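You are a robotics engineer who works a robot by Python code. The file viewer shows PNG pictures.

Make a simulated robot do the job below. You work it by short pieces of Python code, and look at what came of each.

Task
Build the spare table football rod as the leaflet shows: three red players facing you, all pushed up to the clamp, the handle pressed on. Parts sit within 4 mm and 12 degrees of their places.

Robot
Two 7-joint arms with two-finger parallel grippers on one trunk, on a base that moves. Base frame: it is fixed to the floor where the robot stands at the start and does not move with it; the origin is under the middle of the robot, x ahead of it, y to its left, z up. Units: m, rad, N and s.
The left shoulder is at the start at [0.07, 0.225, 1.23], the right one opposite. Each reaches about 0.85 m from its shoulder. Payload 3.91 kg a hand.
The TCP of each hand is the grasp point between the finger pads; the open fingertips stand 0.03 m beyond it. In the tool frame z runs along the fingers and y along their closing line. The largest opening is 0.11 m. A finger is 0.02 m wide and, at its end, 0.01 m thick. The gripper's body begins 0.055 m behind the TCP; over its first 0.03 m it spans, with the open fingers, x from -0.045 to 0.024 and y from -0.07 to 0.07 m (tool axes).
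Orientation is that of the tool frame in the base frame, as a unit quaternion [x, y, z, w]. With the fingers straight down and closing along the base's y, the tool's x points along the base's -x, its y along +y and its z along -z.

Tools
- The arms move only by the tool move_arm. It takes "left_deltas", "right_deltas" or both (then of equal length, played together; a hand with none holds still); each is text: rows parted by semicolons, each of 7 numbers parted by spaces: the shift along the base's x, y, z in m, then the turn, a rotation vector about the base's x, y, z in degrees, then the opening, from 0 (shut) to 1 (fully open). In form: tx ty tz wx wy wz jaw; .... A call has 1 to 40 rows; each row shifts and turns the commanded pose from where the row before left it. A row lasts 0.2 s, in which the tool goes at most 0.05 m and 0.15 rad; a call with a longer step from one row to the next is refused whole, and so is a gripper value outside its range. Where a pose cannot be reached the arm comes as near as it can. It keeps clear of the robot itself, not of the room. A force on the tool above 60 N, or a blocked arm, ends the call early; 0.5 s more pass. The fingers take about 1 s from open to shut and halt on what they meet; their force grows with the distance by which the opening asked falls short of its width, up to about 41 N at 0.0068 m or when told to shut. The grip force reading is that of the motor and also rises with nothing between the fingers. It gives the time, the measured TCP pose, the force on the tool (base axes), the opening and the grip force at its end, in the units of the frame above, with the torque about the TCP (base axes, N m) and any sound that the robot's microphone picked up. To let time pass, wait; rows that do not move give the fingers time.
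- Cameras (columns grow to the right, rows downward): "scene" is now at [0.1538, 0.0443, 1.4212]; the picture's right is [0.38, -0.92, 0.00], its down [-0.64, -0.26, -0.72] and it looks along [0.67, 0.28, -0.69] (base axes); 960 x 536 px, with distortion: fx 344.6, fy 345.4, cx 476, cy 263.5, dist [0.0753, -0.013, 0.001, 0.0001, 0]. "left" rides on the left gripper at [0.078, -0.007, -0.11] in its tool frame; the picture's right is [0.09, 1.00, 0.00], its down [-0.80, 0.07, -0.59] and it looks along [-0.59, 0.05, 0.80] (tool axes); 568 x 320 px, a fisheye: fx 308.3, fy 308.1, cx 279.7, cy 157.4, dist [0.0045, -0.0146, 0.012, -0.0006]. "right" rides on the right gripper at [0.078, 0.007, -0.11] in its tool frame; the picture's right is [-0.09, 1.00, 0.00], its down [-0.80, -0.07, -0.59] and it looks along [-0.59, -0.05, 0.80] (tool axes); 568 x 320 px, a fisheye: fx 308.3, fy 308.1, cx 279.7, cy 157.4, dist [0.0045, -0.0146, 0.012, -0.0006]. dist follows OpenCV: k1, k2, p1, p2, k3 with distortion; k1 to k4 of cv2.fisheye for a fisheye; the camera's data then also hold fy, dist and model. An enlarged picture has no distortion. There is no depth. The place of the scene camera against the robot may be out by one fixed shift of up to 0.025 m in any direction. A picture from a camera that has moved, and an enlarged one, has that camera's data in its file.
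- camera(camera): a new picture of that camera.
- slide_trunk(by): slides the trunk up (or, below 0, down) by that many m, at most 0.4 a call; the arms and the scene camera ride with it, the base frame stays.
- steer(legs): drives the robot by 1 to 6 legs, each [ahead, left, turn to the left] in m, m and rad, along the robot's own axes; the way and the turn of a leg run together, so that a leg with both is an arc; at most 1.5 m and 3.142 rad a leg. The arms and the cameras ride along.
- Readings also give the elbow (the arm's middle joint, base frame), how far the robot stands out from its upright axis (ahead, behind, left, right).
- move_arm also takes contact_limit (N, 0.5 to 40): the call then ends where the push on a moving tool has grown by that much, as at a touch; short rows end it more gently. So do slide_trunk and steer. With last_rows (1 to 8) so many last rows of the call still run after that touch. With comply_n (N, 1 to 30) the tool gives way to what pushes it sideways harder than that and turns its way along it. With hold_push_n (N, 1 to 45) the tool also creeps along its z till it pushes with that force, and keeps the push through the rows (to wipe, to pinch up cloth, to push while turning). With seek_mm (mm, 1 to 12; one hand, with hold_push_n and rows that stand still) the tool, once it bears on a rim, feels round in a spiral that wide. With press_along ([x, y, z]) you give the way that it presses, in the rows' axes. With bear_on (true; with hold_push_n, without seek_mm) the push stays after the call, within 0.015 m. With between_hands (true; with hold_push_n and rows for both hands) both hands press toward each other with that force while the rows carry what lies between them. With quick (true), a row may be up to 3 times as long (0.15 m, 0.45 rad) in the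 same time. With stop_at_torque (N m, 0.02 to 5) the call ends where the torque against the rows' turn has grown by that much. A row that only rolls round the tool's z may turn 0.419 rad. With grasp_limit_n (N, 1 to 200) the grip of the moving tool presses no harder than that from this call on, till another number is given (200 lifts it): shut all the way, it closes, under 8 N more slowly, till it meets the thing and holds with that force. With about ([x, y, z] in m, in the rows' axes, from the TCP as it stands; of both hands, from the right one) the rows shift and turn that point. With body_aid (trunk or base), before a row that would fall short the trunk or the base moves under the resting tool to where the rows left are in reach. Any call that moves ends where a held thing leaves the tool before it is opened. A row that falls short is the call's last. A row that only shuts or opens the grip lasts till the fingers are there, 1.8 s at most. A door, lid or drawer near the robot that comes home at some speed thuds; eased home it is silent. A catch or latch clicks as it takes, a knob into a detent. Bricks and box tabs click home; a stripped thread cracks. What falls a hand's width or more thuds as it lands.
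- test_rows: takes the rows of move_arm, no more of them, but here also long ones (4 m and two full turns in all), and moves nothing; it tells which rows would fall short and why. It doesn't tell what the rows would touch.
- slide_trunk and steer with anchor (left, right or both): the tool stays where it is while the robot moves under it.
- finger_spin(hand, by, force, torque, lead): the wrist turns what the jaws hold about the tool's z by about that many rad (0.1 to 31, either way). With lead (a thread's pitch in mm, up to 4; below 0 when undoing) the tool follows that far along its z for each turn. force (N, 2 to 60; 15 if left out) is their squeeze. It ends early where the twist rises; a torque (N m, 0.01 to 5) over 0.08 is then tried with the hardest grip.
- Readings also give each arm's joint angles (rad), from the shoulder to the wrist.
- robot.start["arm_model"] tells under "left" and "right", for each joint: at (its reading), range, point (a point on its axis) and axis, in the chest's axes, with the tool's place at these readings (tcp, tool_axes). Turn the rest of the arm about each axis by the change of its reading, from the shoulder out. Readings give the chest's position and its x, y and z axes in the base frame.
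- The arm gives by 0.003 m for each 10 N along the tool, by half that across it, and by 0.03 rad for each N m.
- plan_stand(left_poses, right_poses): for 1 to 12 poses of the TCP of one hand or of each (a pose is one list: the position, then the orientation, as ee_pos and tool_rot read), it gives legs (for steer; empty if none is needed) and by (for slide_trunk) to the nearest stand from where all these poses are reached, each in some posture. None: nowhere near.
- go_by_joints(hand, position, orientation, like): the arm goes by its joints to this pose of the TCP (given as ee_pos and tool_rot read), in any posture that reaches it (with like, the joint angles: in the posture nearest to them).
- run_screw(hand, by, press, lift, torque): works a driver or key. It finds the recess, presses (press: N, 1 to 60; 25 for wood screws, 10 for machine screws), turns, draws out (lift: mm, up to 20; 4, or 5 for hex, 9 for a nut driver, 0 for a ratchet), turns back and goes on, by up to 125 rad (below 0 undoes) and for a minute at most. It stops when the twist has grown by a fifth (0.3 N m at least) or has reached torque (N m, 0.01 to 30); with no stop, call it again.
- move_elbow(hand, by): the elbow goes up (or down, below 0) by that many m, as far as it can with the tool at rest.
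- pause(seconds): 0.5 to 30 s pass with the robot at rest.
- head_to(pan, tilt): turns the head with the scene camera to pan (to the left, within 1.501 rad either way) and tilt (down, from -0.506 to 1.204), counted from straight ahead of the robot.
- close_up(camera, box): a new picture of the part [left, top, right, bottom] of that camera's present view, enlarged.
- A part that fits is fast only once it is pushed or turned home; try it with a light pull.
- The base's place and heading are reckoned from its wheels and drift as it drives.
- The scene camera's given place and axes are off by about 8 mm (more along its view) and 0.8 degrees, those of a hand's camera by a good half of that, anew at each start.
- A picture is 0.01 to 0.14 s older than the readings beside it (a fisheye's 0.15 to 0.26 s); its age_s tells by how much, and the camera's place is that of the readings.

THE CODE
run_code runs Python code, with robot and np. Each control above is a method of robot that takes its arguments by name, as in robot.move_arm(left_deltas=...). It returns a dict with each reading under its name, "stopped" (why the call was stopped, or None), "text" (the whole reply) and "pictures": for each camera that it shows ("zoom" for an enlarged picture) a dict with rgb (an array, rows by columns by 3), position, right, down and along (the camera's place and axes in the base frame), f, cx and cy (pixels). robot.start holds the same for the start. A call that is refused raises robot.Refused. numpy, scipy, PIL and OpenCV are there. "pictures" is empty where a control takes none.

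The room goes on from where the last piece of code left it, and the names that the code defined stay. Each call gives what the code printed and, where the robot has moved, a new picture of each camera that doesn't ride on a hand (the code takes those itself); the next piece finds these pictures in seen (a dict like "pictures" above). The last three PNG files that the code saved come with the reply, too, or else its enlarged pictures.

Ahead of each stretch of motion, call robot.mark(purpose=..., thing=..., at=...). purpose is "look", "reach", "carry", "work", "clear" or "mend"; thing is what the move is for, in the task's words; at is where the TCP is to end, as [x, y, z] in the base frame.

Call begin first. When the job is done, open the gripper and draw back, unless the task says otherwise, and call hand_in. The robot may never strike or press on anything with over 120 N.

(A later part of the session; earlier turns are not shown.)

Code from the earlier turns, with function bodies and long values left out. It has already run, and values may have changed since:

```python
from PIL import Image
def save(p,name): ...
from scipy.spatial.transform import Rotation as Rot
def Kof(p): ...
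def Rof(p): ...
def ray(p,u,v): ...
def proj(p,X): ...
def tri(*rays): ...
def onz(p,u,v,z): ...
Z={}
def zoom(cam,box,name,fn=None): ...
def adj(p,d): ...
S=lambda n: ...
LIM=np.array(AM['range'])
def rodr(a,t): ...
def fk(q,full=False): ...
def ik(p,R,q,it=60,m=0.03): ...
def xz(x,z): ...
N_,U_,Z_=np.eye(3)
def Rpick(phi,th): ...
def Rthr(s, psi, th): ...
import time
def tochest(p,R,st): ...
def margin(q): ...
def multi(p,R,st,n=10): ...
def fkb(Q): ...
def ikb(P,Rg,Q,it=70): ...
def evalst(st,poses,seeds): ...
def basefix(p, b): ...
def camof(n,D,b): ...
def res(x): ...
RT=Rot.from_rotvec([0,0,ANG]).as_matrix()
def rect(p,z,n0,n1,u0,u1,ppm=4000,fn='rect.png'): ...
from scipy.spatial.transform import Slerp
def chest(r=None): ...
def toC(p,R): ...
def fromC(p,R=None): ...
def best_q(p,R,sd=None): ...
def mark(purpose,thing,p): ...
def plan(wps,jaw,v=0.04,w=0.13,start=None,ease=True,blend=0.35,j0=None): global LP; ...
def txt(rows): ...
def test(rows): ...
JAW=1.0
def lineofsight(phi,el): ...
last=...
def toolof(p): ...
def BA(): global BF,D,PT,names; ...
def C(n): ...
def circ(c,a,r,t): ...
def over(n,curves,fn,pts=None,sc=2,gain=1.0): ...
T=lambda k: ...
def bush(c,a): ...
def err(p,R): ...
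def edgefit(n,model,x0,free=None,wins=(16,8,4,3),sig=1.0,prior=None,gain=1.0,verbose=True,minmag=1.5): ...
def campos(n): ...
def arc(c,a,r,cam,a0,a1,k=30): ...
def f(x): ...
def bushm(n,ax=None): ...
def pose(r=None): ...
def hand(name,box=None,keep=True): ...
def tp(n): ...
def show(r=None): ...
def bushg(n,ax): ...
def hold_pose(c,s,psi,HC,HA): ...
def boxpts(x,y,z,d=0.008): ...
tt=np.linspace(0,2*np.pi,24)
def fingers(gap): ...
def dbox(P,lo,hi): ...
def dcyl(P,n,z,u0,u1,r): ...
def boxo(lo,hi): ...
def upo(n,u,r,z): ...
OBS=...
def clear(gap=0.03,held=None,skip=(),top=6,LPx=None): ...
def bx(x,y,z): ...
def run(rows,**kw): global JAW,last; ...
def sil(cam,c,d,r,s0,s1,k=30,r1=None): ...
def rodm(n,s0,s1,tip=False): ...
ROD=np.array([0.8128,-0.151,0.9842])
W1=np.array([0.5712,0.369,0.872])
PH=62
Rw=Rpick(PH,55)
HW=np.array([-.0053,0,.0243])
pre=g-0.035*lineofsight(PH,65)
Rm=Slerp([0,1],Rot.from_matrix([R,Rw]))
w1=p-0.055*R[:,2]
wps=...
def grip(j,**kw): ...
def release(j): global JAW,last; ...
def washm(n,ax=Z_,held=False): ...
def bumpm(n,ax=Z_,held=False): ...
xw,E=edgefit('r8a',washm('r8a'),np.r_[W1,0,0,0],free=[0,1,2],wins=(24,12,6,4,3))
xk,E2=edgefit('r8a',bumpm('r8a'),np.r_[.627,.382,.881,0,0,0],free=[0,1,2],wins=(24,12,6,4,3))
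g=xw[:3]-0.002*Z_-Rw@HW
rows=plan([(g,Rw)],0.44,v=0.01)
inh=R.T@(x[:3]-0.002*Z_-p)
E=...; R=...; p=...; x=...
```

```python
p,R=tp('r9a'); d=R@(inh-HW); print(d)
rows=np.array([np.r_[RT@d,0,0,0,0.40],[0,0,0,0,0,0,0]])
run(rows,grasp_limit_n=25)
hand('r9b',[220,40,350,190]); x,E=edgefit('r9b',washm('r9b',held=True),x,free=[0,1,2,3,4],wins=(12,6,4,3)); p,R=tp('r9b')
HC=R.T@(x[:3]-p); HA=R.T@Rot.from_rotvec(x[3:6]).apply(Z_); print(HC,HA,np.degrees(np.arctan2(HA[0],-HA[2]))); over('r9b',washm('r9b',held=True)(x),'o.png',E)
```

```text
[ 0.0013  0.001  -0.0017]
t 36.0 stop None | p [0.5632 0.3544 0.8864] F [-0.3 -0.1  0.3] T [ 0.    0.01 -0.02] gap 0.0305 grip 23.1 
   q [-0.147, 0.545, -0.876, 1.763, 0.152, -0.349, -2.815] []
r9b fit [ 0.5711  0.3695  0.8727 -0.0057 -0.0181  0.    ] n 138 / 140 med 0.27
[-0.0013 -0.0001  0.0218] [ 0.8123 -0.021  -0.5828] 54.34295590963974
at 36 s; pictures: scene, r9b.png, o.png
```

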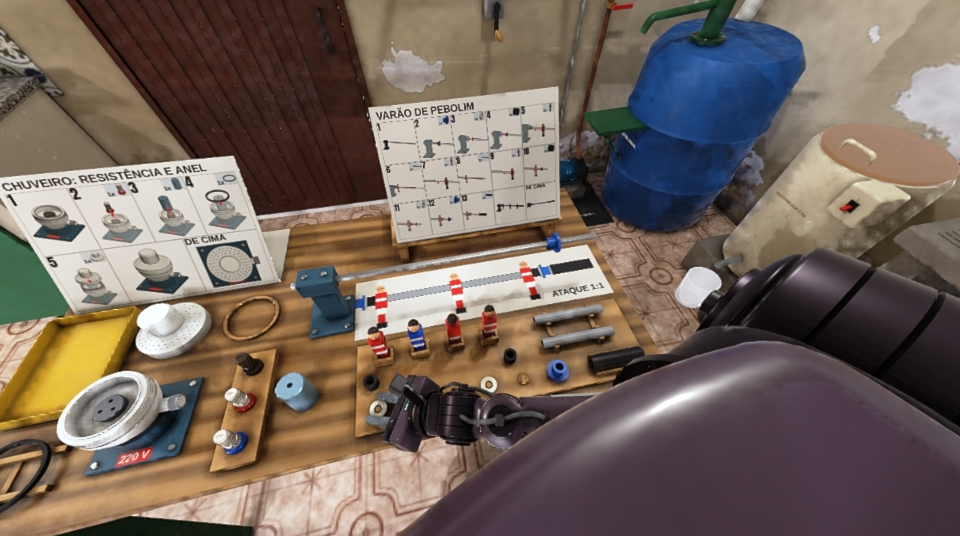

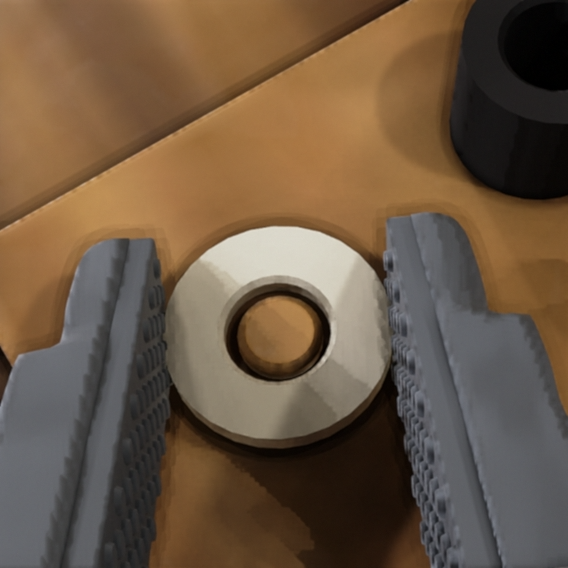

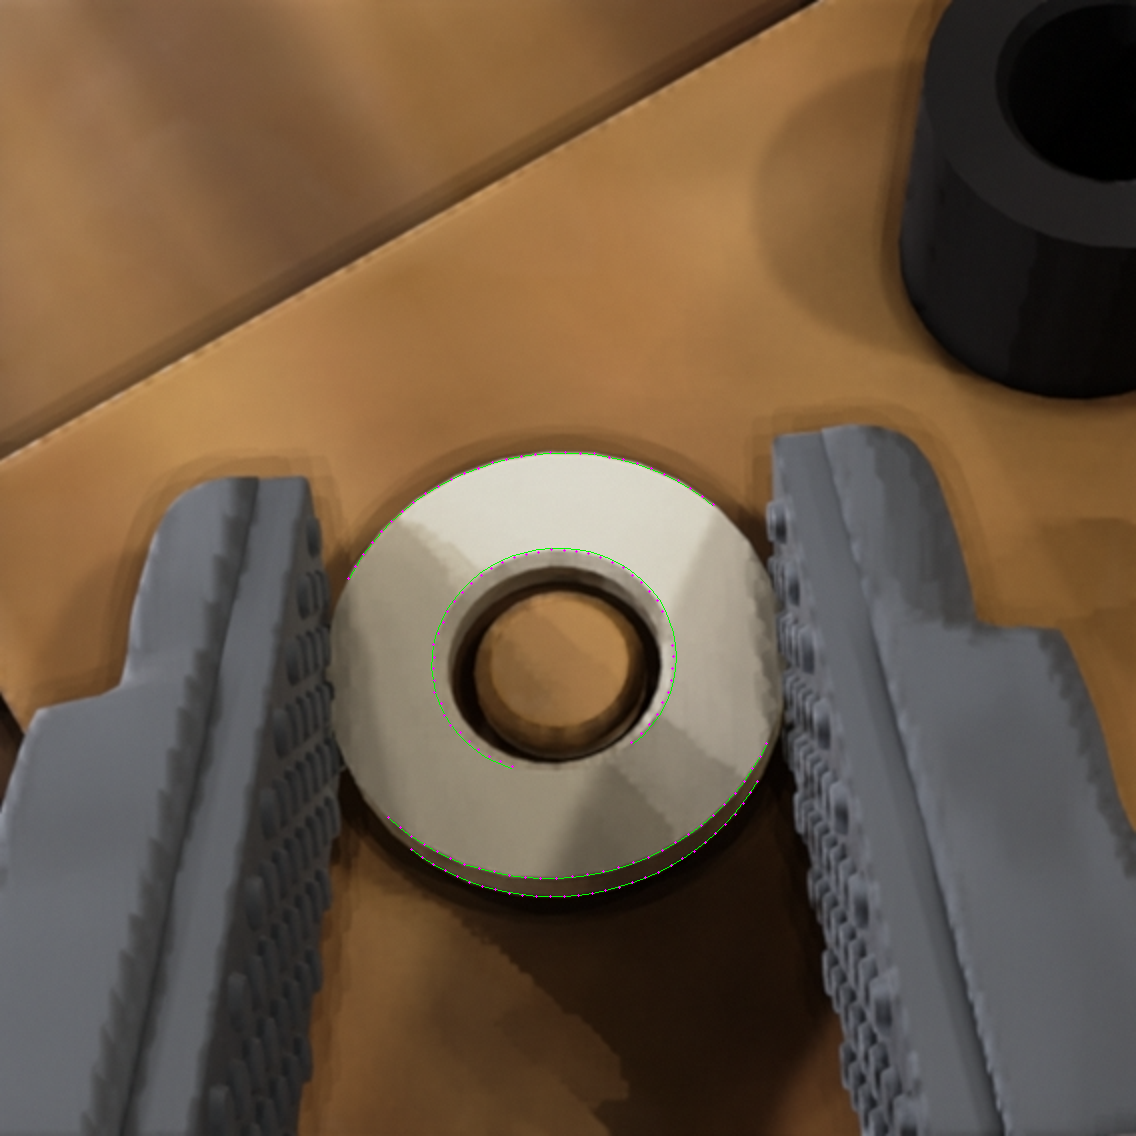

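```python
x,E=edgefit('r9b',washm('r9b',held=True),np.r_[.5715,.3697,.8710,0,0,0,.016],free=[0,1,6],wins=(6,4,3)); p,R=tp('r9b')
HC=R.T@(x[:3]-p); HA=R.T@Z_; print(HC,HA)
del OBS['w1']
pt,Rt=hold_pose(ROD-0.015*U_,1,50,HC,HA)
p,R=pose(); Rm=Slerp([0,1],Rot.from_matrix([R,Rt]))
wps=[(p+[0,0,0.035],R),(np.array([0.575,0.22,1.03]),Rm(0.08).as_matrix()),(np.array([0.68,-0.1,1.06]),Rm(0.65).as_matrix()),(pt+[-0.015,-0.035,0.012],Rt),(pt,Rt)]
rows=plan(wps,0.0); clear(0.031,circ(HC,HA,.016,tt),skip=('pegs',),top=8); r=test(rows)
if 'every row' in r['text']:
    mark('carry','first washer',pt); run(rows); err(pt,Rt); hand('r10a',[195,0,375,180]); n='r10a'; p,R=tp(n)
    xr,E=edgefit(n,rodm(n,.008,.05),np.r_[ROD,.007,0,0],free=[0,2],wins=(20,12,6,4),gain=1.5)
    xh,E2=edgefit(n,washm(n,R@HA,True),np.r_[p+R@HC,0,0,0,x[6]],free=[0,1,2,3,5],wins=(6,4,3),prior=np.array([1e-3,1e-3,1e-3,.1,.1,.1,1])); print(p+R@HC)
    over(n,rodm(n,.008,.05,True)(xr)+washm(n,R@HA,True)(xh),'o.png',np.vstack([E,E2]),gain=1.3)
```

```text
r9b fit [0.5714 0.3702 0.871  0.     0.     0.     0.0162] n 134 / 140 med 0.29
[-0.0022 -0.0002  0.0234] [ 0.8145 -0.0022 -0.5801]
clearance: fing/board -0@0, fing/table 8@0, fing/rod 8@21, held/board 10@0, fing/k1 12@0, held/rod 17@21, held/table 18@0, body/board 20@0
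21 rows: every row is in reach
t 41.4 stop None | p [ 0.8    -0.1512  0.9939] F [ 0.9 -0.3  0.5] T [ 0.01 -0.01  0.01] gap 0.0305 grip 23.2 
   q [-0.38, 1.389, -0.365, 1.815, -0.124, -1.25, -2.878] []
   miss mm [ 0.71 -0.62 -1.88] deg [0.12 0.31 0.17]
r10a fit [ 0.8114 -0.151   0.9837  0.007   0.      0.    ] n 59 / 60 med 0.22
r10a fit [ 0.8136 -0.1665  0.982  -0.0192  0.      0.0036  0.0162] n 108 / 140 med 0.33
[ 0.8134 -0.1666  0.9822]
at 41 s; pictures: scene, r10a.png, o.png
```

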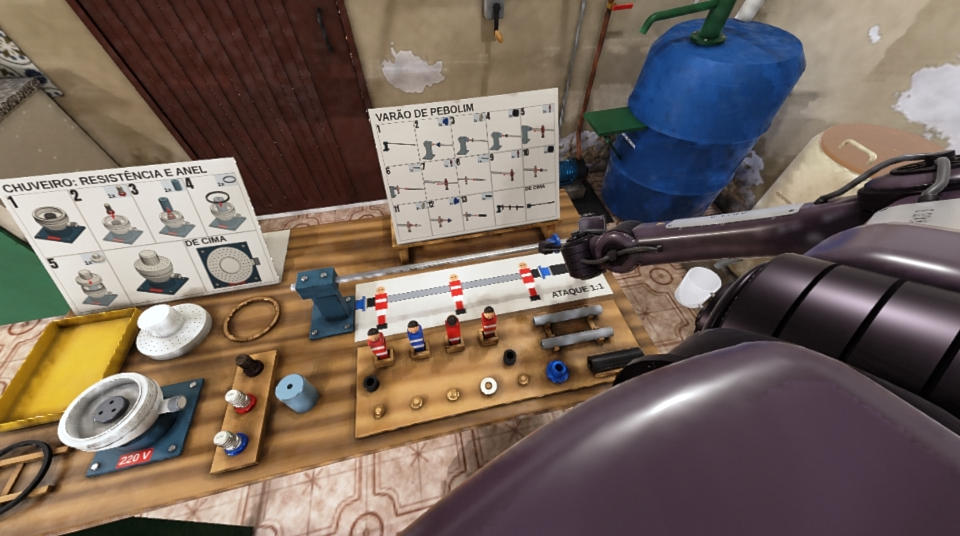

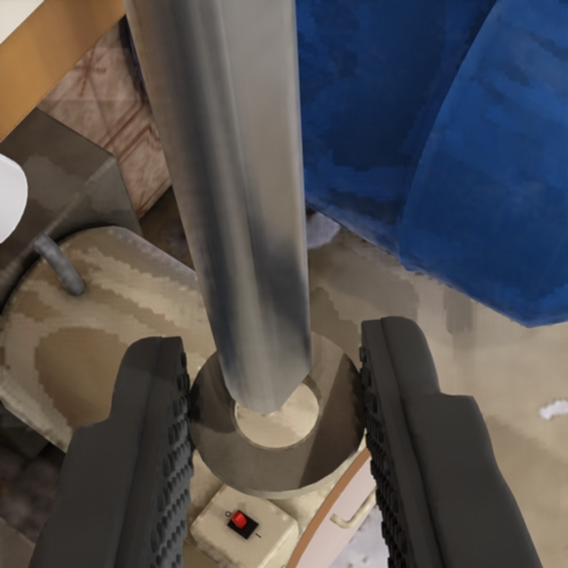

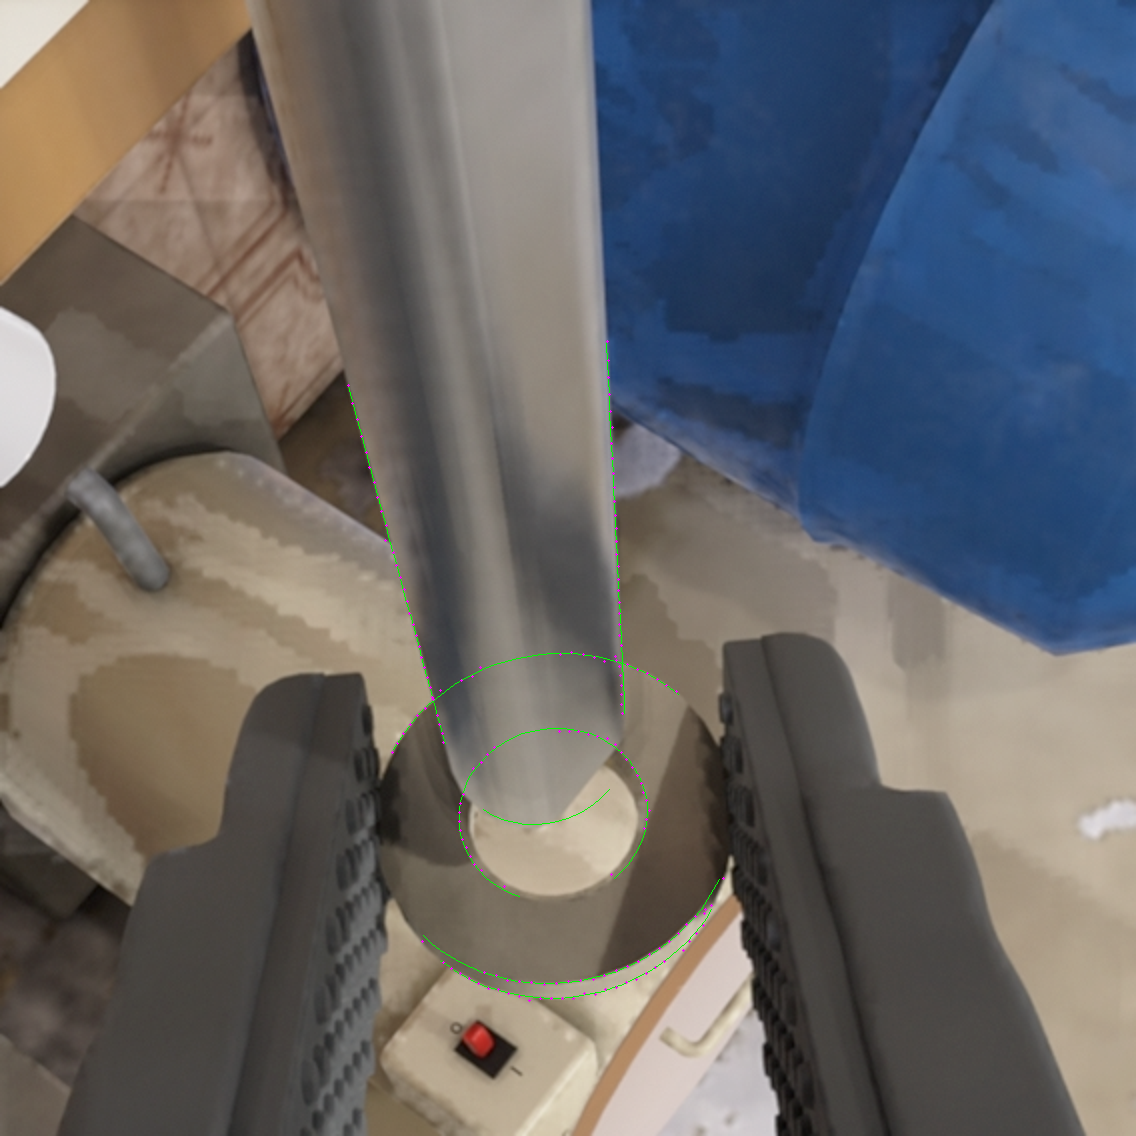

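```python
print(RT.T@(Z['r10a']['raw']-Z['r10a']['position']), robot.camera(camera='right').keys())
p,R=pose(); e=p+np.array([-.0019,.0115,.0011])
rows=plan([(e,R)],0.0,v=0.006,ease=False); run(rows); err(e,R)
hand('r11a',[195,0,375,180],False); n='r11a'; p,R=tp(n)
xr,E=edgefit(n,rodm(n,.008,.05),np.r_[ROD,.007,0,0],free=[0,2],wins=(20,12,6,4),gain=1.5); print(p+R@HC)
over(n,rodm(n,.008,.05,True)(xr)+washm(n,R@HA,True)(np.r_[p+R@HC,0,0,0,x[6]]),'o.png',E,gain=1.3,sc=1)
```

```text
[-0.0014 -0.0005 -0.    ] dict_keys(['stopped', 'text', 'taken', 'pictures'])
t 42.2 stop None | p [ 0.7979 -0.1397  0.9969] F [0.3 0.1 0.5] T [ 0.01 -0.01 -0.01] gap 0.0305 grip 22.8 
   q [-0.344, 1.37, -0.387, 1.833, -0.117, -1.281, -2.902] []
   miss mm [-0.25 -0.02  1.9 ] deg [ 0.01 -0.06 -0.07]
r11a fit [ 0.8121 -0.151   0.9837  0.007   0.      0.    ] n 60 / 60 med 0.25
[ 0.8113 -0.1551  0.9852]
at 42 s; pictures: scene, o.png
```

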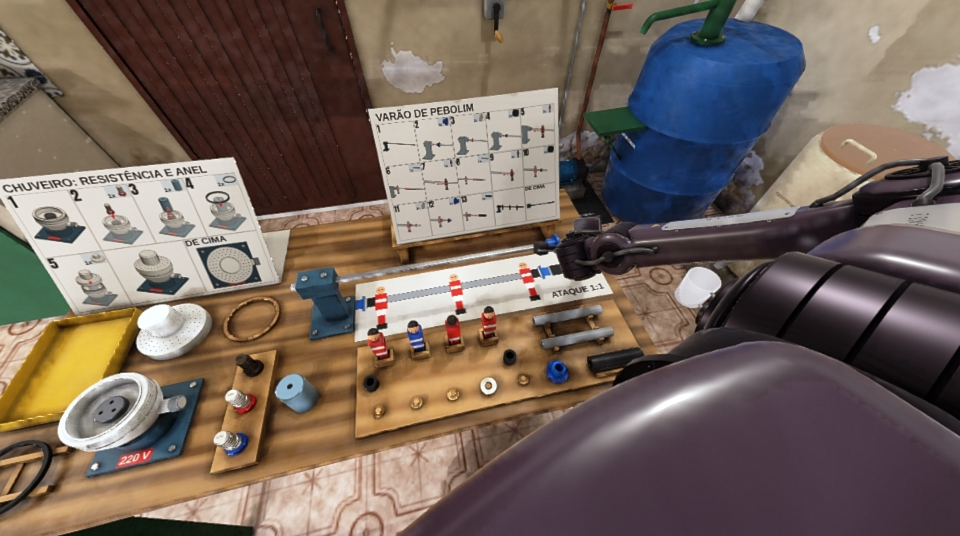

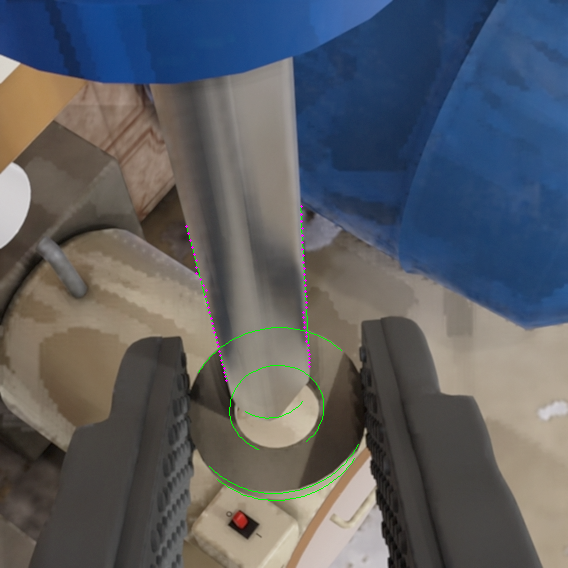

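```python
CMD=pose()
_plan=plan
def plan(wps,jaw,**kw):
    kw.setdefault('start',CMD); return _plan(wps,jaw,**kw)
def run(rows,**kw):
    global last,JAW,CMD
    r=robot.move_arm(right_deltas=txt(rows),**kw); last=r; JAW=float(rows[-1][6]); show(r)
    if r['stopped'] is None and not any(k in kw for k in('comply_n','hold_push_n')):
        p,R=CMD
        for w in rows: p=p+RT.T@w[:3]; R=Rot.from_rotvec(RT.T@np.radians(w[3:6])).as_matrix()@R
        CMD=(p,R); err(*CMD)
    else: CMD=pose(); print('   rebased;',r['text'].split('\n')[0])
    time.sleep(0.45); return r
p,R=CMD; d=np.array([.0006,0,-.0012]); e=p+d+U_*0.064
rows=plan([(p+d+0.002*U_,R),(e,R)],0.0,v=0.005,ease=False,blend=0); clear(0.031,skip=(('fing','rod'),)); test(rows)
mark('carry','first washer',e); run(rows,contact_limit=6); hand('r12a',[195,0,375,180])
```

```text
clearance: fing/b1 3@13, body/b1 28@6.5, cam/rod 31@1, body/rod 43@1.5, cam/b1 44@0, back/b1 48@1.5
13 rows: every row is in reach
t 45.2 stop stopped in row 13 (right hand): the force on the tool changed by as much as was asked; the commanded pose now lies on the row's line, as far along as the tool got | p [ 0.7983 -0.085   0.9959] F [1.5 0.9 0.3] T [ 0.01 -0.06  0.06] gap 0.0305 grip 23.1 
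   q [0.063, 1.297, -0.707, 1.85, -0.37, -1.41, -2.721] []
   rebased; clock: 45.2
at 45 s; pictures: scene, r12a.png
```

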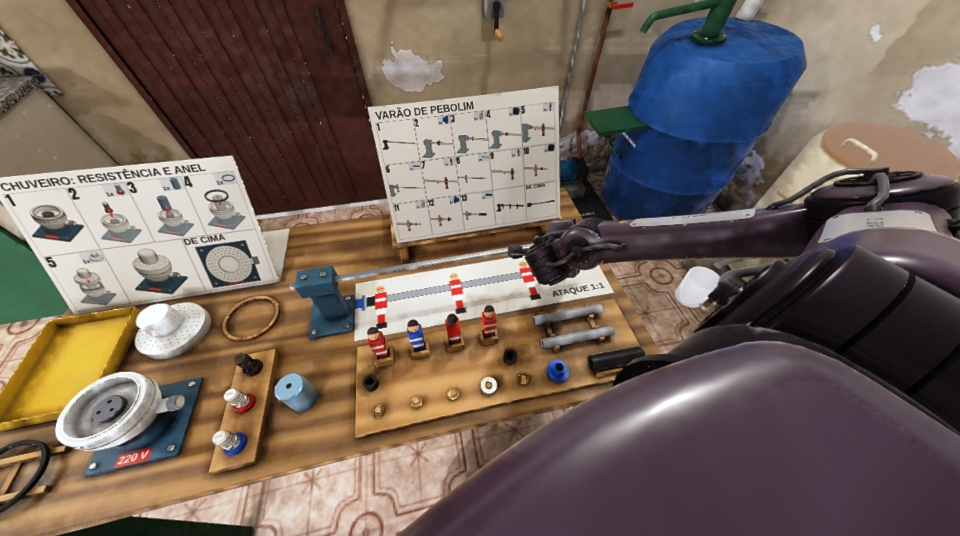

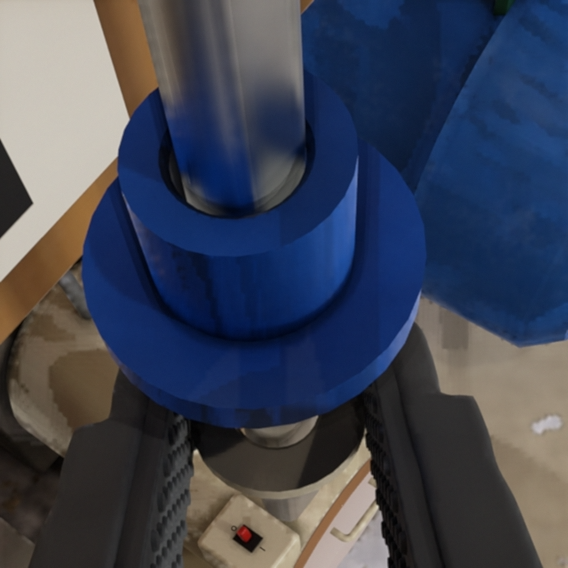

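```python
print(RT.T@onz(C('r8a'),511,230,.8597),RT.T@onz(C('r8a'),533,178,.880))
for uv in[(396,207),(418,240),(466,227)]: print(RT.T@onz(C('r2a'),*uv,.8597))
for uv in[(397,166),(420,203),(476,201)]: print(RT.T@onz(C('r2a'),*uv,.880))
OBS['sock']=boxo([.659,.11,.85],[.697,.374,.881]); OBS['w1']=lambda P:dcyl(P,ROD[0],ROD[2],-.105,-.100,.016)
K1=np.array([.6266,.3822,.8797]); HK=None
for PH in(25,35,45,55):
    Rk=Rpick(PH,55); g=K1-0.004*Z_-0.023*Rk[:,2]; print(PH,best_q(g,Rk)); clear(0.039,skip=('k1',),LPx=(np.array([g]),np.array([Rk])))
```

```text
[0.6617 0.3718 0.8597] [0.6622 0.3729 0.88  ]
[0.6598 0.3598 0.8597]
[0.6627 0.3335 0.8597]
[0.6921 0.3318 0.8597]
[0.6619 0.3715 0.88  ]
[0.6638 0.3431 0.88  ]
[0.6924 0.3332 0.88  ]
25 (array([ 0.7119,  0.3329, -2.0153,  1.4928,  0.97  , -1.1284, -2.0337]), np.float64(0.4960789602311807))
clearance: fing/board 2@0, fing/sock 9@0, fing/table 10@0, fing/p1 12@0, body/pegs 14@0, fing/pegs 19@0
35 (array([ 0.5804,  0.4654, -1.8177,  1.571 ,  0.8441, -0.8731, -2.1983]), np.float64(0.6219753509483344))
clearance: fing/board 2@0, fing/sock 6@0, fing/p1 9@0, fing/table 10@0, body/pegs 14@0, fing/pegs 17@0
45 (array([ 0.5348,  0.5734, -1.7095,  1.6302,  0.6507, -0.6912, -2.2343]), np.float64(0.7676829474129914))
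clearance: fing/board 2@0, fing/sock 3@0, fing/p1 6@0, fing/table 10@0, body/pegs 14@0, fing/pegs 14@0
55 (array([ 0.5505,  0.6579, -1.666 ,  1.6578,  0.4659, -0.5325, -2.2284]), np.float64(0.7735430082177732))
clearance: fing/sock 1@0, fing/board 2@0, fing/p1 6@0, body/pB 9@0, fing/table 10@0, fing/pegs 11@0
at 45 s; pictures: none, as the robot has not moved
```

```python
def fingers(gap):
    L=[]
    for z0,z1,t in((.012,.03,.0105),(-.02,.012,.017),(-.055,-.02,.022)):
        L+=[boxpts((-.01,.01),(gap/2,gap/2+t),(z0,z1),.005),boxpts((-.01,.01),(-gap/2-t,-gap/2),(z0,z1),.005)]
    return np.vstack(L)
PH=35; Rk=Rpick(PH,55); g=K1-0.003*Z_-0.023*Rk[:,2]; pre=g-0.035*lineofsight(PH,65)
clear(0.041,skip=('k1',),LPx=(np.array([pre,g]),np.array([Rk,Rk])))
p,R=CMD; Rm=Slerp([0,1],Rot.from_matrix([R,Rk]))
wps=[(p-0.06*R[:,2],R),(np.array([0.68,0.05,1.085]),Rm(0.35).as_matrix()),(np.array([0.575,0.31,1.03]),Rm(0.92).as_matrix()),(pre,Rk)]
rows=plan(wps,0.375); clear(0.041,top=10); r=test(rows)
```

```text
clearance: fing/board 3@1, fing/sock 5@1, fing/p1 8@1, fing/table 11@1, body/pegs 15@1, fing/pegs 17@1
clearance: fing/w1 4@0, fing/b1 12@1.5, fing/rod 13@0, fing/k1 20@18, fing/p1 20@18, fing/sock 31@18, cam/rod 32@0, body/b1 35@0, fing/pegs 35@18, fing/board 35@18
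18 rows: every row is in reach
at 45 s; pictures: scene
```

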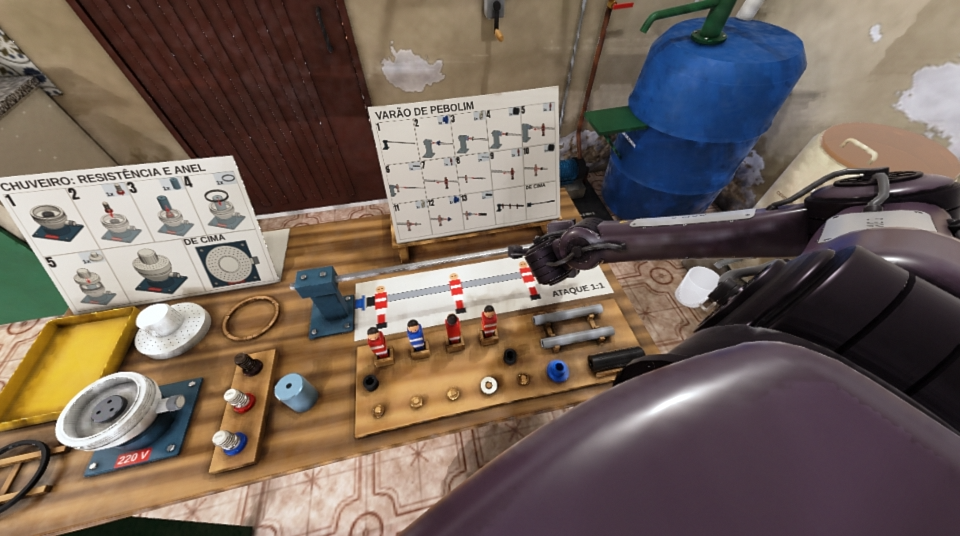

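```python
mark('clear','first washer',p); release(0.375)
mark('reach','first black bumper',g); run(rows)
hand('r13a',[200,0,400,200],False)
xk,E=edgefit('r13a',bumpm('r13a'),np.r_[K1,0,0,0],free=[0,1,2],wins=(16,8,4,3))
xk2,_=edgefit('r13a',bumpm('r13a'),np.r_[K1,0,0,0,.0135,.02],free=[0,1,6,7],wins=(16,8,4,3))
over('r13a',bumpm('r13a')(xk),'o.png',E,sc=1); zoom('scene',[520,215,610,275],'s13'); print(RT.T@(Z['r13a']['raw']-Z['r13a']['position']))
```

```text
open 0.0415 None
t 51.0 stop None | p [0.5995 0.3624 0.9205] F [-0.3  0.3 -0.3] T [0.04 0.   0.  ] gap 0.0415 grip 0.1 
   q [1.415, 0.063, -2.56, 1.789, -0.307, -1.283, -0.339] []
   miss mm [ 0.42 -0.53 -1.11] deg [-0.09  0.17 -0.28]
r13a fit [0.6239 0.3802 0.89   0.     0.     0.    ] n 18 / 110 med 0.44
r13a fit [0.6281 0.3847 0.8797 0.     0.     0.     0.0153 0.009 ] n 25 / 110 med 0.34
[-0.0008 -0.0009 -0.0016]
at 51 s; pictures: scene, o.png, s13.png
```

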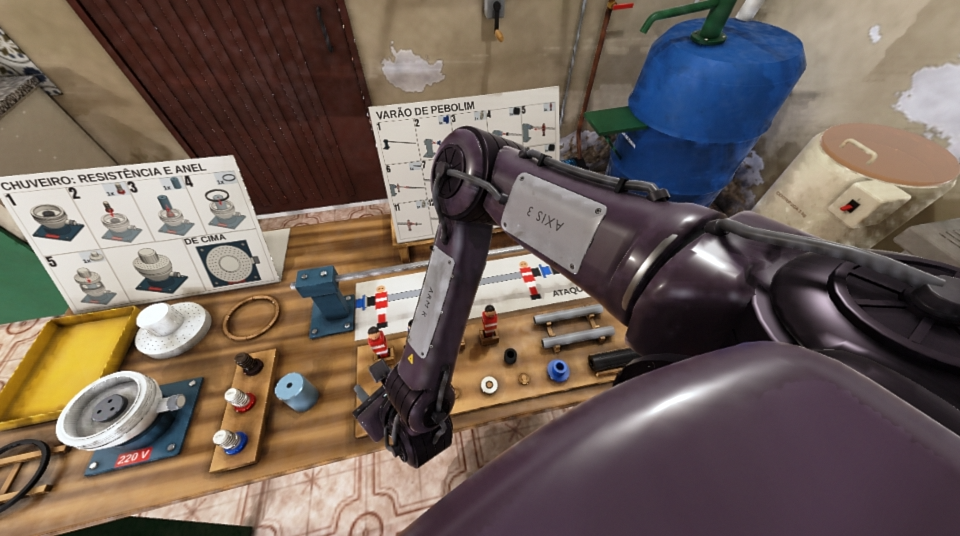

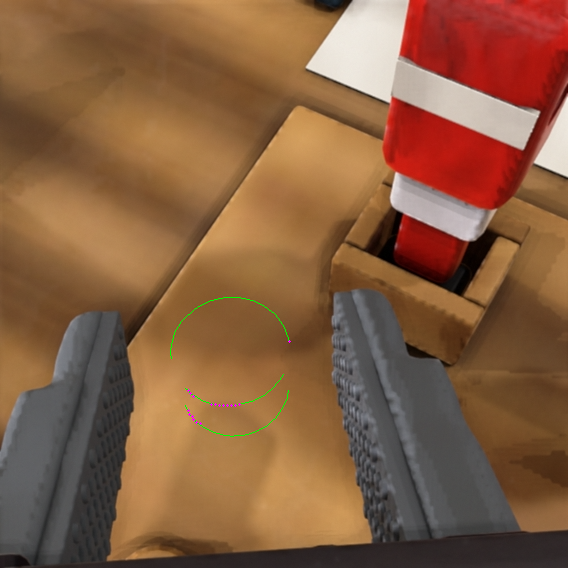

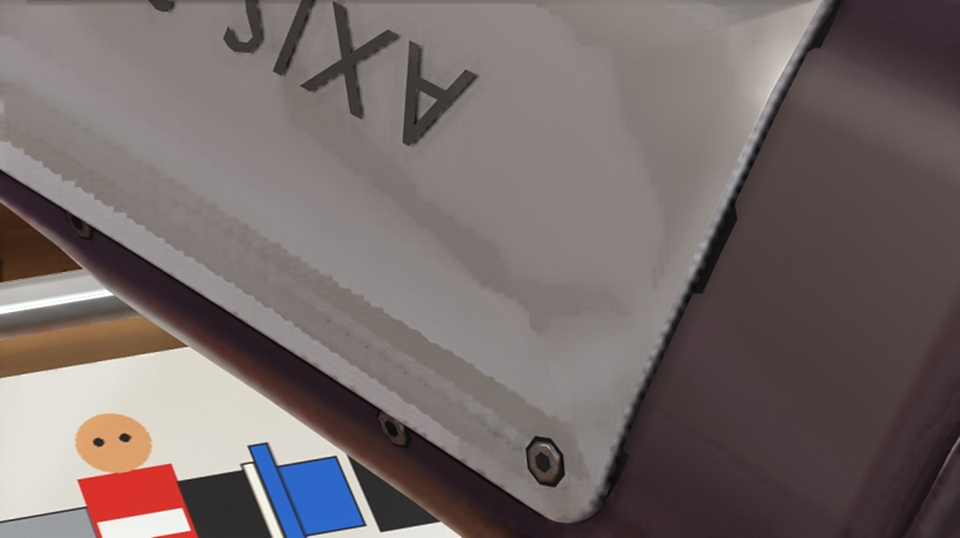

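```python
print(last['text'])
hand('r13'); zoom('scene',[190,290,520,490],'s13a'); r=robot.camera(camera='left'); save(r['pictures']['left'],'l13.png')
```

```text
clock: 51.0
left_ee_pos: [0.1582, 0.7494, 1.3762]
left_tool_rot: [-0.311, 0.95, -0.002, 0.001]
left_wrist_force: [-0.3, 0.0, -0.6]
left_torque: [0.02, 0.03, 0.0]
left_finger_gap: 0.1098
left_grip_force: 0.0
left_joint angles: [0.401, 2.489, -0.106, 2.072, -1.463, 0.929, 1.878]
left_elbow: [-0.0824, 0.5667, 1.6146]
right_ee_pos: [0.5238, 0.4651, 0.9205]
right_tool_rot: [0.82, 0.341, 0.425, -0.177]
right_wrist_force: [-0.3, 0.2, -0.3]
right_torque: [0.04, 0.01, 0.0]
right_finger_gap: 0.0415
right_grip_force: 0.1
right_joint angles: [1.415, 0.063, -2.56, 1.789, -0.307, -1.283, -0.339]
right_elbow: [0.5915, 0.2636, 1.3273]
right joints allow a turn about the tool's z of: [6.283, -2.793]
trunk travel left (down, up): [-0.884, 0.056]
robot x, y, heading: [0.1633, 0.2369, 0.631]
stands out: [0.461, 0.265, 0.487, 0.298]
chest position: [0.1649, 0.2402, 1.3897]
chest axes: [[0.8077, 0.5896, -0.0028], [-0.5897, 0.8077, -0.0013], [0.0014, 0.0027, 1.0]]
head pan, tilt: [-0.648, 0.901]
at 51 s; pictures: r13.png, s13a.png, l13.png
```

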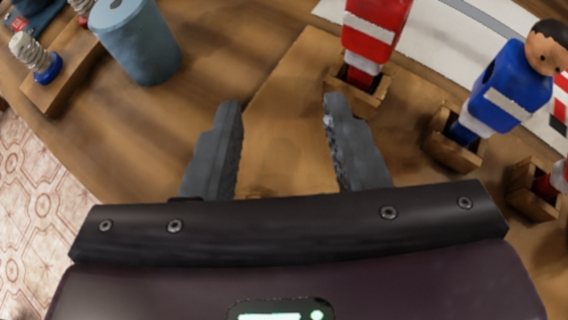

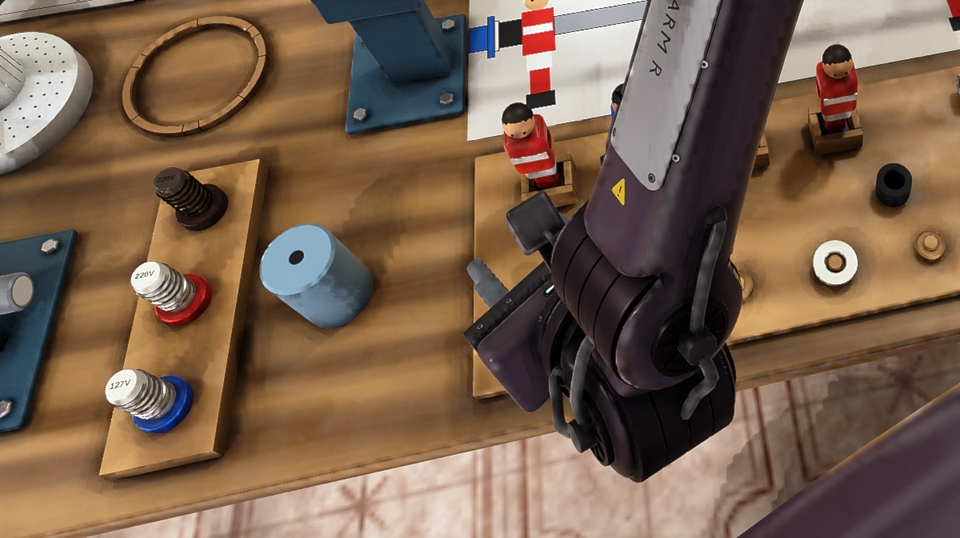

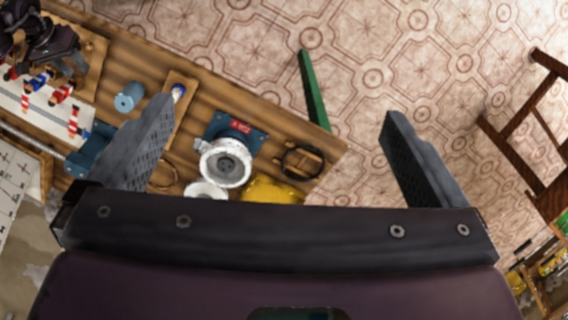

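```python
zoom('left',[0,0,150,150],'l13a'); zoom('scene',[0,230,480,536],'s13b'); zoom('right',[180,120,400,220],'r13b')
```

```text
at 51 s; pictures: l13a.png, s13b.png, r13b.png
```

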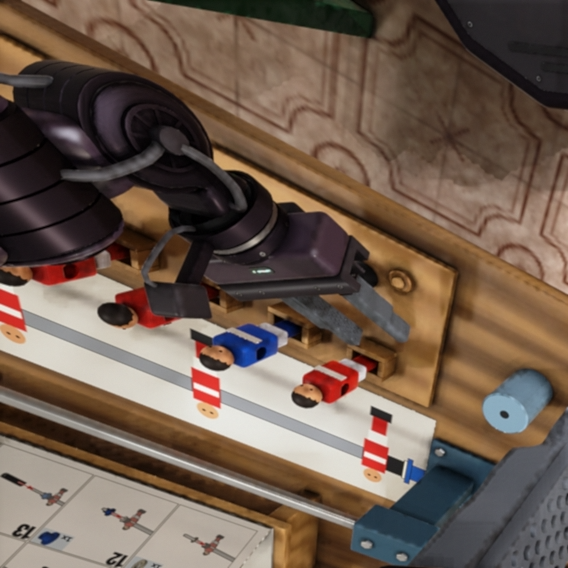

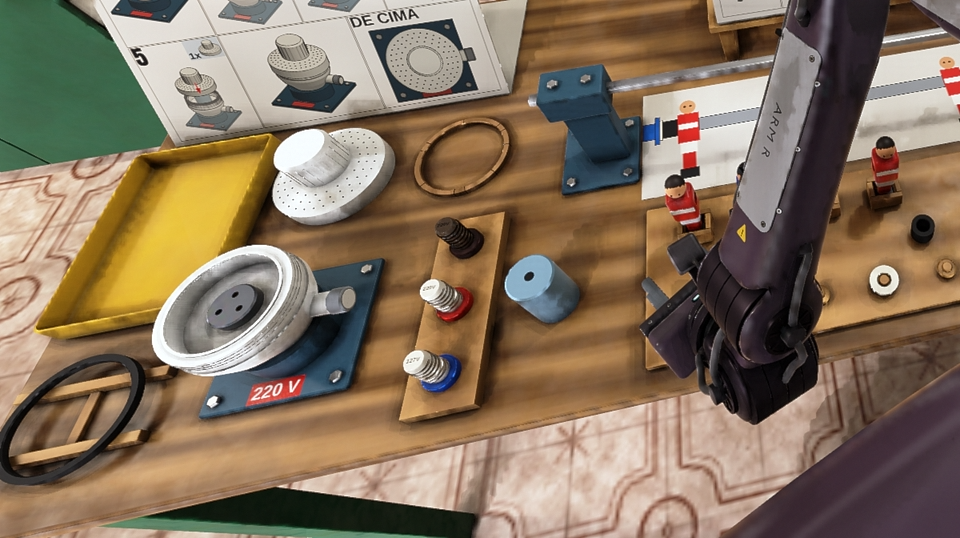

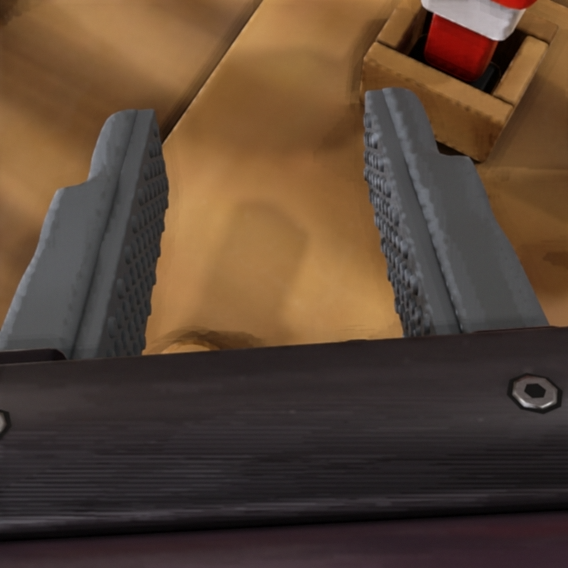

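```python
p=zoom('left',[60,40,125,105],'l13b'); Image.fromarray((255*(p['rgb']/255.)**0.55).astype(np.uint8)).save('l13b.png')
p=zoom('right',[280,170,360,215],'r13c'); Image.fromarray((255*(p['rgb']/255.)**0.55).astype(np.uint8)).save('r13c.png')
print(RT.T@onz(C('l13a'),365,277,.872),RT.T@onz(C('l13a'),399,281,.871))
```

```text
[0.5822 0.3383 0.872 ] [0.5688 0.3688 0.871 ]
at 51 s; pictures: l13b.png, r13c.png
```

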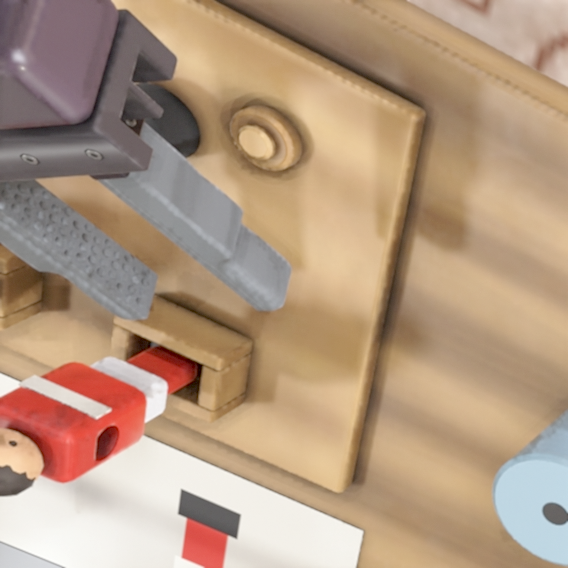

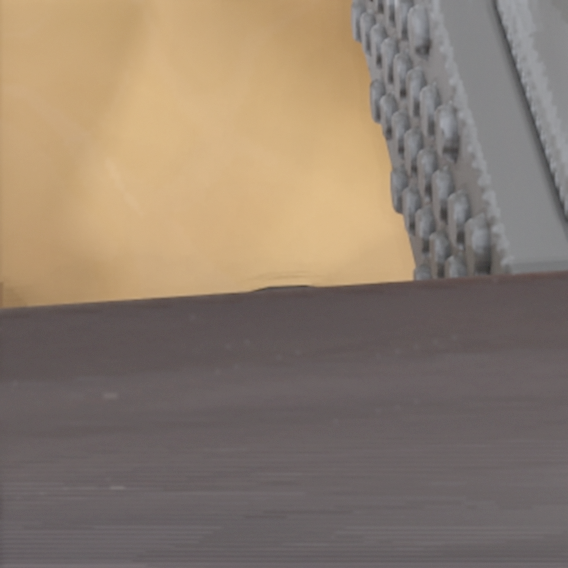

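```python
def emul(q,Pn,Rn,W=np.ones(7),sub=4):
    q=np.array(q,float); out=[q.copy()]
    for i in range(1,len(Pn)):
        S_=Slerp([0,1],Rot.from_matrix(Rn[i-1:i+1]))
        for a in np.arange(1,sub+1)/sub:
            pc,Rc=toC(Pn[i-1]+(Pn[i]-Pn[i-1])*a,S_(a).as_matrix())
            for k in range(3):
                t,R,ps,ax=fk(q,True); e=np.r_[pc-t,0.25*Rot.from_matrix(Rc@R.T).as_rotvec()]
                J=np.vstack([np.cross(ax,t-ps).T,0.25*ax.T])*W
                q=q+W*(J.T@np.linalg.solve(J@J.T+1e-5*np.eye(6),e))
        out.append(q.copy())
    return np.array(out)
Qe=emul([0.063,1.297,-0.707,1.85,-0.37,-1.41,-2.721],*LP)
for i,q in enumerate(Qe): print(i,np.round(q,2),np.round(LP[0][i],3),np.round(fromC(fk(q,True)[2][3]),2),np.round(fromC(fk(q,True)[2][4]),2))
qn=np.array(last['right_joint angles'])
for k in (10,12,14,16,18):
    print(k,[np.round(fromC(fk(Qe[k]+(qn-Qe[k])*a)[0]),3) for a in (.25,.5,.75)])
```

```text
0 [ 0.06  1.3  -0.71  1.85 -0.37 -1.41 -2.72] [ 0.798 -0.085  0.996] [ 0.51 -0.22  1.3 ] [ 0.66 -0.03  1.15]
1 [-0.01  1.27 -0.6   1.9  -0.42 -1.46 -2.71] [ 0.786 -0.074  1.006] [ 0.5  -0.22  1.29] [ 0.65 -0.02  1.16]
2 [-0.19  1.21 -0.38  2.02 -0.48 -1.55 -2.72] [ 0.763 -0.052  1.025] [ 0.48 -0.22  1.28] [ 0.63 -0.    1.18]
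3 [-0.35  1.13 -0.18  2.13 -0.47 -1.58 -2.75] [ 0.743 -0.029  1.04 ] [ 0.46 -0.22  1.26] [0.61 0.01 1.19]
4 [-0.45  1.04 -0.03  2.24 -0.46 -1.57 -2.78] [ 0.725 -0.006  1.053] [ 0.43 -0.22  1.24] [0.59 0.01 1.21]
5 [-0.52  0.93  0.06  2.33 -0.45 -1.56 -2.81] [0.706 0.017 1.066] [ 0.41 -0.22  1.23] [0.57 0.02 1.22]
6 [-0.55  0.84  0.09  2.42 -0.42 -1.54 -2.82] [0.688 0.041 1.078] [ 0.38 -0.21  1.21] [0.55 0.02 1.23]
7 [-0.54  0.83  0.03  2.46 -0.39 -1.52 -2.75] [0.672 0.071 1.08 ] [ 0.38 -0.21  1.2 ] [0.54 0.03 1.23]
8 [-0.46  0.9  -0.12  2.47 -0.37 -1.49 -2.58] [0.658 0.105 1.073] [ 0.41 -0.21  1.21] [0.53 0.05 1.23]
9 [-0.29  0.99 -0.35  2.46 -0.36 -1.47 -2.35] [0.643 0.14  1.066] [ 0.44 -0.21  1.22] [0.52 0.07 1.22]
10 [ 0.02  1.08 -0.71  2.44 -0.41 -1.44 -2.04] [0.629 0.176 1.058] [ 0.49 -0.19  1.24] [0.52 0.09 1.22]
11 [ 0.49  1.07 -1.19  2.4  -0.54 -1.42 -1.64] [0.615 0.211 1.051] [ 0.55 -0.16  1.25] [0.53 0.12 1.22]
12 [ 0.92  0.95 -1.64  2.35 -0.63 -1.42 -1.25] [0.601 0.246 1.044] [ 0.6  -0.11  1.27] [0.52 0.15 1.22]
13 [ 1.19  0.76 -1.95  2.29 -0.6  -1.43 -0.96] [0.587 0.281 1.036] [ 0.64 -0.05  1.3 ] [0.51 0.19 1.21]
14 [ 1.34  0.56 -2.16  2.2  -0.51 -1.42 -0.76] [0.579 0.31  1.02 ] [0.66 0.01 1.32] [0.5  0.21 1.19]
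15 [ 1.42  0.38 -2.33  2.08 -0.41 -1.38 -0.61] [0.584 0.33  0.99 ] [0.66 0.06 1.33] [0.5  0.23 1.16]
16 [ 1.43  0.22 -2.45  1.94 -0.3  -1.33 -0.52] [0.591 0.346 0.956] [0.65 0.11 1.33] [0.5  0.25 1.13]
17 [ 1.41  0.13 -2.52  1.83 -0.23 -1.3  -0.48] [0.597 0.358 0.932] [0.64 0.13 1.33] [0.51 0.25 1.11]
18 [ 1.4   0.1  -2.55  1.78 -0.21 -1.28 -0.47] [0.599 0.363 0.922] [0.64 0.14 1.32] [0.51 0.26 1.1 ]
10 [array([0.567, 0.282, 1.016]), array([0.497, 0.359, 0.985]), array([0.485, 0.376, 0.94 ])]
12 [array([0.569, 0.291, 1.001]), array([0.551, 0.32 , 0.963]), array([0.559, 0.339, 0.933])]
14 [array([0.577, 0.321, 0.988]), array([0.579, 0.332, 0.96 ]), array([0.586, 0.344, 0.938])]
16 [array([0.593, 0.349, 0.946]), array([0.595, 0.352, 0.937]), array([0.597, 0.356, 0.929])]
18 [array([0.599, 0.362, 0.922]), array([0.599, 0.361, 0.922]), array([0.599, 0.361, 0.922])]
at 51 s; pictures: none, as the robot has not moved
```

```python
def plan2(wps,jaw,dq=0.2,q=None,verbose=True,**kw):
    """as plan, but retimed so that no joint moves more than dq in a row"""
    global LP,QE
    v=kw.pop('v',0.04); w=kw.pop('w',0.13); ease=kw.pop('ease',True); st=kw.pop('start',CMD)
    r=_plan(wps,jaw,v=v/3,w=w/3,ease=False,start=st,blend=kw.pop('blend',0.35),**kw) if False else None
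    p0,Ra=st; P=[p0]+[np.array(a,float) for a,_ in wps]; Rs=[Ra]+[b for _,b in wps]
    L=[max(np.linalg.norm(P[i+1]-P[i])/v,Rot.from_matrix(Rs[i+1]@Rs[i].T).magnitude()/w,1e-3) for i in range(len(wps))]
    s=np.r_[0,np.cumsum(L)]; M=241; t=np.linspace(0,s[-1],M)
    Pd=np.array([np.interp(t,s,[a[k] for a in P]) for k in range(3)]).T; Qd=Slerp(s,Rot.from_matrix(np.array(Rs)))(t).as_quat()
    for i in range(1,M):
        if Qd[i]@Qd[i-1]<0: Qd[i]*=-1
    if len(wps)>1:
        from scipy.ndimage import gaussian_filter1d
        X=np.c_[Pd,Qd]; X=np.vstack([2*X[0]-X[:0:-1],X,2*X[-1]-X[-2::-1]]); X=gaussian_filter1d(X,max(min(kw.get('blend',0.35)*min(L),1.2)/t[1],.01),axis=0)[M-1:2*M-1]
        Pd=X[:,:3]; Qd=X[:,3:]/np.linalg.norm(X[:,3:],axis=1)[:,None]
    Rd=Rot.from_quat(Qd); Q=emul(last['right_joint angles'] if q is None else q,Pd[::3],Rd.as_matrix()[::3],sub=1)
    cost=np.maximum(np.diff(t[::3]),np.abs(np.diff(Q,axis=0)).max(1)/dq); cost[0]=cost[1]; cs=np.r_[0,np.cumsum(cost)]
    if ease and cs[-1]>2: n=int(np.ceil(cs[-1]+2.0)); wt=np.ones(n); wt[0]=.5; wt[-1]=.2; wt[-2]=.5; wt[-3]=.8
    else: n=max(1,int(np.ceil(cs[-1]))); wt=np.ones(n)
    ts=np.interp(np.r_[0,np.cumsum(wt)]/wt.sum()*cs[-1],cs,t[::3])
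    Pn=np.array([np.interp(ts,t,Pd[:,k]) for k in range(3)]).T; Rn=Slerp(t,Rd)(np.clip(ts,0,t[-1]))
    Jn=np.interp(ts,s,[JAW]+list(jaw)) if np.ndim(jaw) else np.full(n+1,jaw)
    LP=(Pn,Rn.as_matrix()); QE=np.array([np.interp(ts,t[::3],Q[:,k]) for k in range(7)]).T
    mg=np.minimum(QE-LIM[:,0],LIM[:,1]-QE)[1:]
    if verbose: print(n,'rows (%.1f unslowed)'%s[-1],'end q',np.round(QE[-1],2),'margins',np.round(mg.min(0),2))
    return np.array([np.r_[RT@(Pn[i+1]-Pn[i]),np.degrees(RT@(Rn[i+1]*Rn[i].inv()).as_rotvec()),Jn[i+1]] for i in range(n)])
K1=np.array([.580,.333,.880]); OBS['k1']=upo(.58,.333,.018,.888)
p,R=CMD
for PH in(35,55,75):
    Rk=Rpick(PH,55); g=K1-0.003*Z_-0.023*Rk[:,2]; pre=g-0.06*lineofsight(PH,65)
    rows=plan2([(p+[-.012,-.01,.03],R),(pre,Rk)],0.4,v=0.02); clear(0.044); test(rows)
    pt,Rt=hold_pose(ROD-0.015*U_,1,50,np.array([.0025,0,.0213]),np.array([.819,0,-.574])); Rm=Slerp([0,1],Rot.from_matrix([Rk,Rt]))
    plan2([(g+[0,0,0.035],Rk),(np.array([0.575,0.2,1.03]),Rm(0.08).as_matrix()),(np.array([0.68,-0.1,1.06]),Rm(0.65).as_matrix()),(pt+[-0.015,-0.035,0.012],Rt),(pt,Rt)],0,start=(pre,Rk),q=QE[-1])
```

```text
7 rows (4.8 unslowed) end q [ 1.39  0.13 -2.57  2.01 -0.34 -1.5  -0.32] margins [ 1.53  0.48 -0.    0.5   1.1   0.51  2.64]
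clearance: fing/p1 19@0, fing/k1 25@0, fing/sock 30@0, body/k1 31@0, fing/pegs 35@0, fing/board 35@0
7 rows: every row is in reach
22 rows (18.0 unslowed) end q [ 1.21 -0.4  -4.15  1.83 -0.18 -0.38 -0.1 ] margins [ 0.97 -0.28 -1.61 -0.01  1.03  0.54  2.7 ]
8 rows (5.0 unslowed) end q [ 1.65 -0.51 -3.13  2.06  0.06 -1.38 -0.04] margins [ 1.31 -0.11 -0.56  0.45  1.12  0.63  2.65]
clearance: fing/p1 19@0, fing/k1 25@0, fing/sock 30@0, body/k1 31@0, fing/pegs 35@0, fing/board 35@0
8 rows: every row is in reach
23 rows (18.0 unslowed) end q [-0.14 -0.05 -5.77  1.79  0.69 -0.63  1.09] margins [ 0.9  -0.69 -3.2   0.    0.77  0.57  1.63]
13 rows (7.1 unslowed) end q [ 1.1  -1.11 -4.15  2.    0.39 -1.51  0.3 ] margins [ 1.27 -0.71 -1.58  0.5   1.04  0.5   2.65]
clearance: fing/p1 19@0, fing/k1 25@0, fing/sock 30@0, body/k1 31@0, fing/pegs 35@0, fing/board 35@0
13 rows: every row is in reach
22 rows (18.1 unslowed) end q [-0.21  0.06 -5.86  1.78  0.74 -0.68  1.2 ] margins [ 0.82 -0.84 -3.3   0.05  0.72  0.34  1.58]
at 51 s; pictures: scene
```

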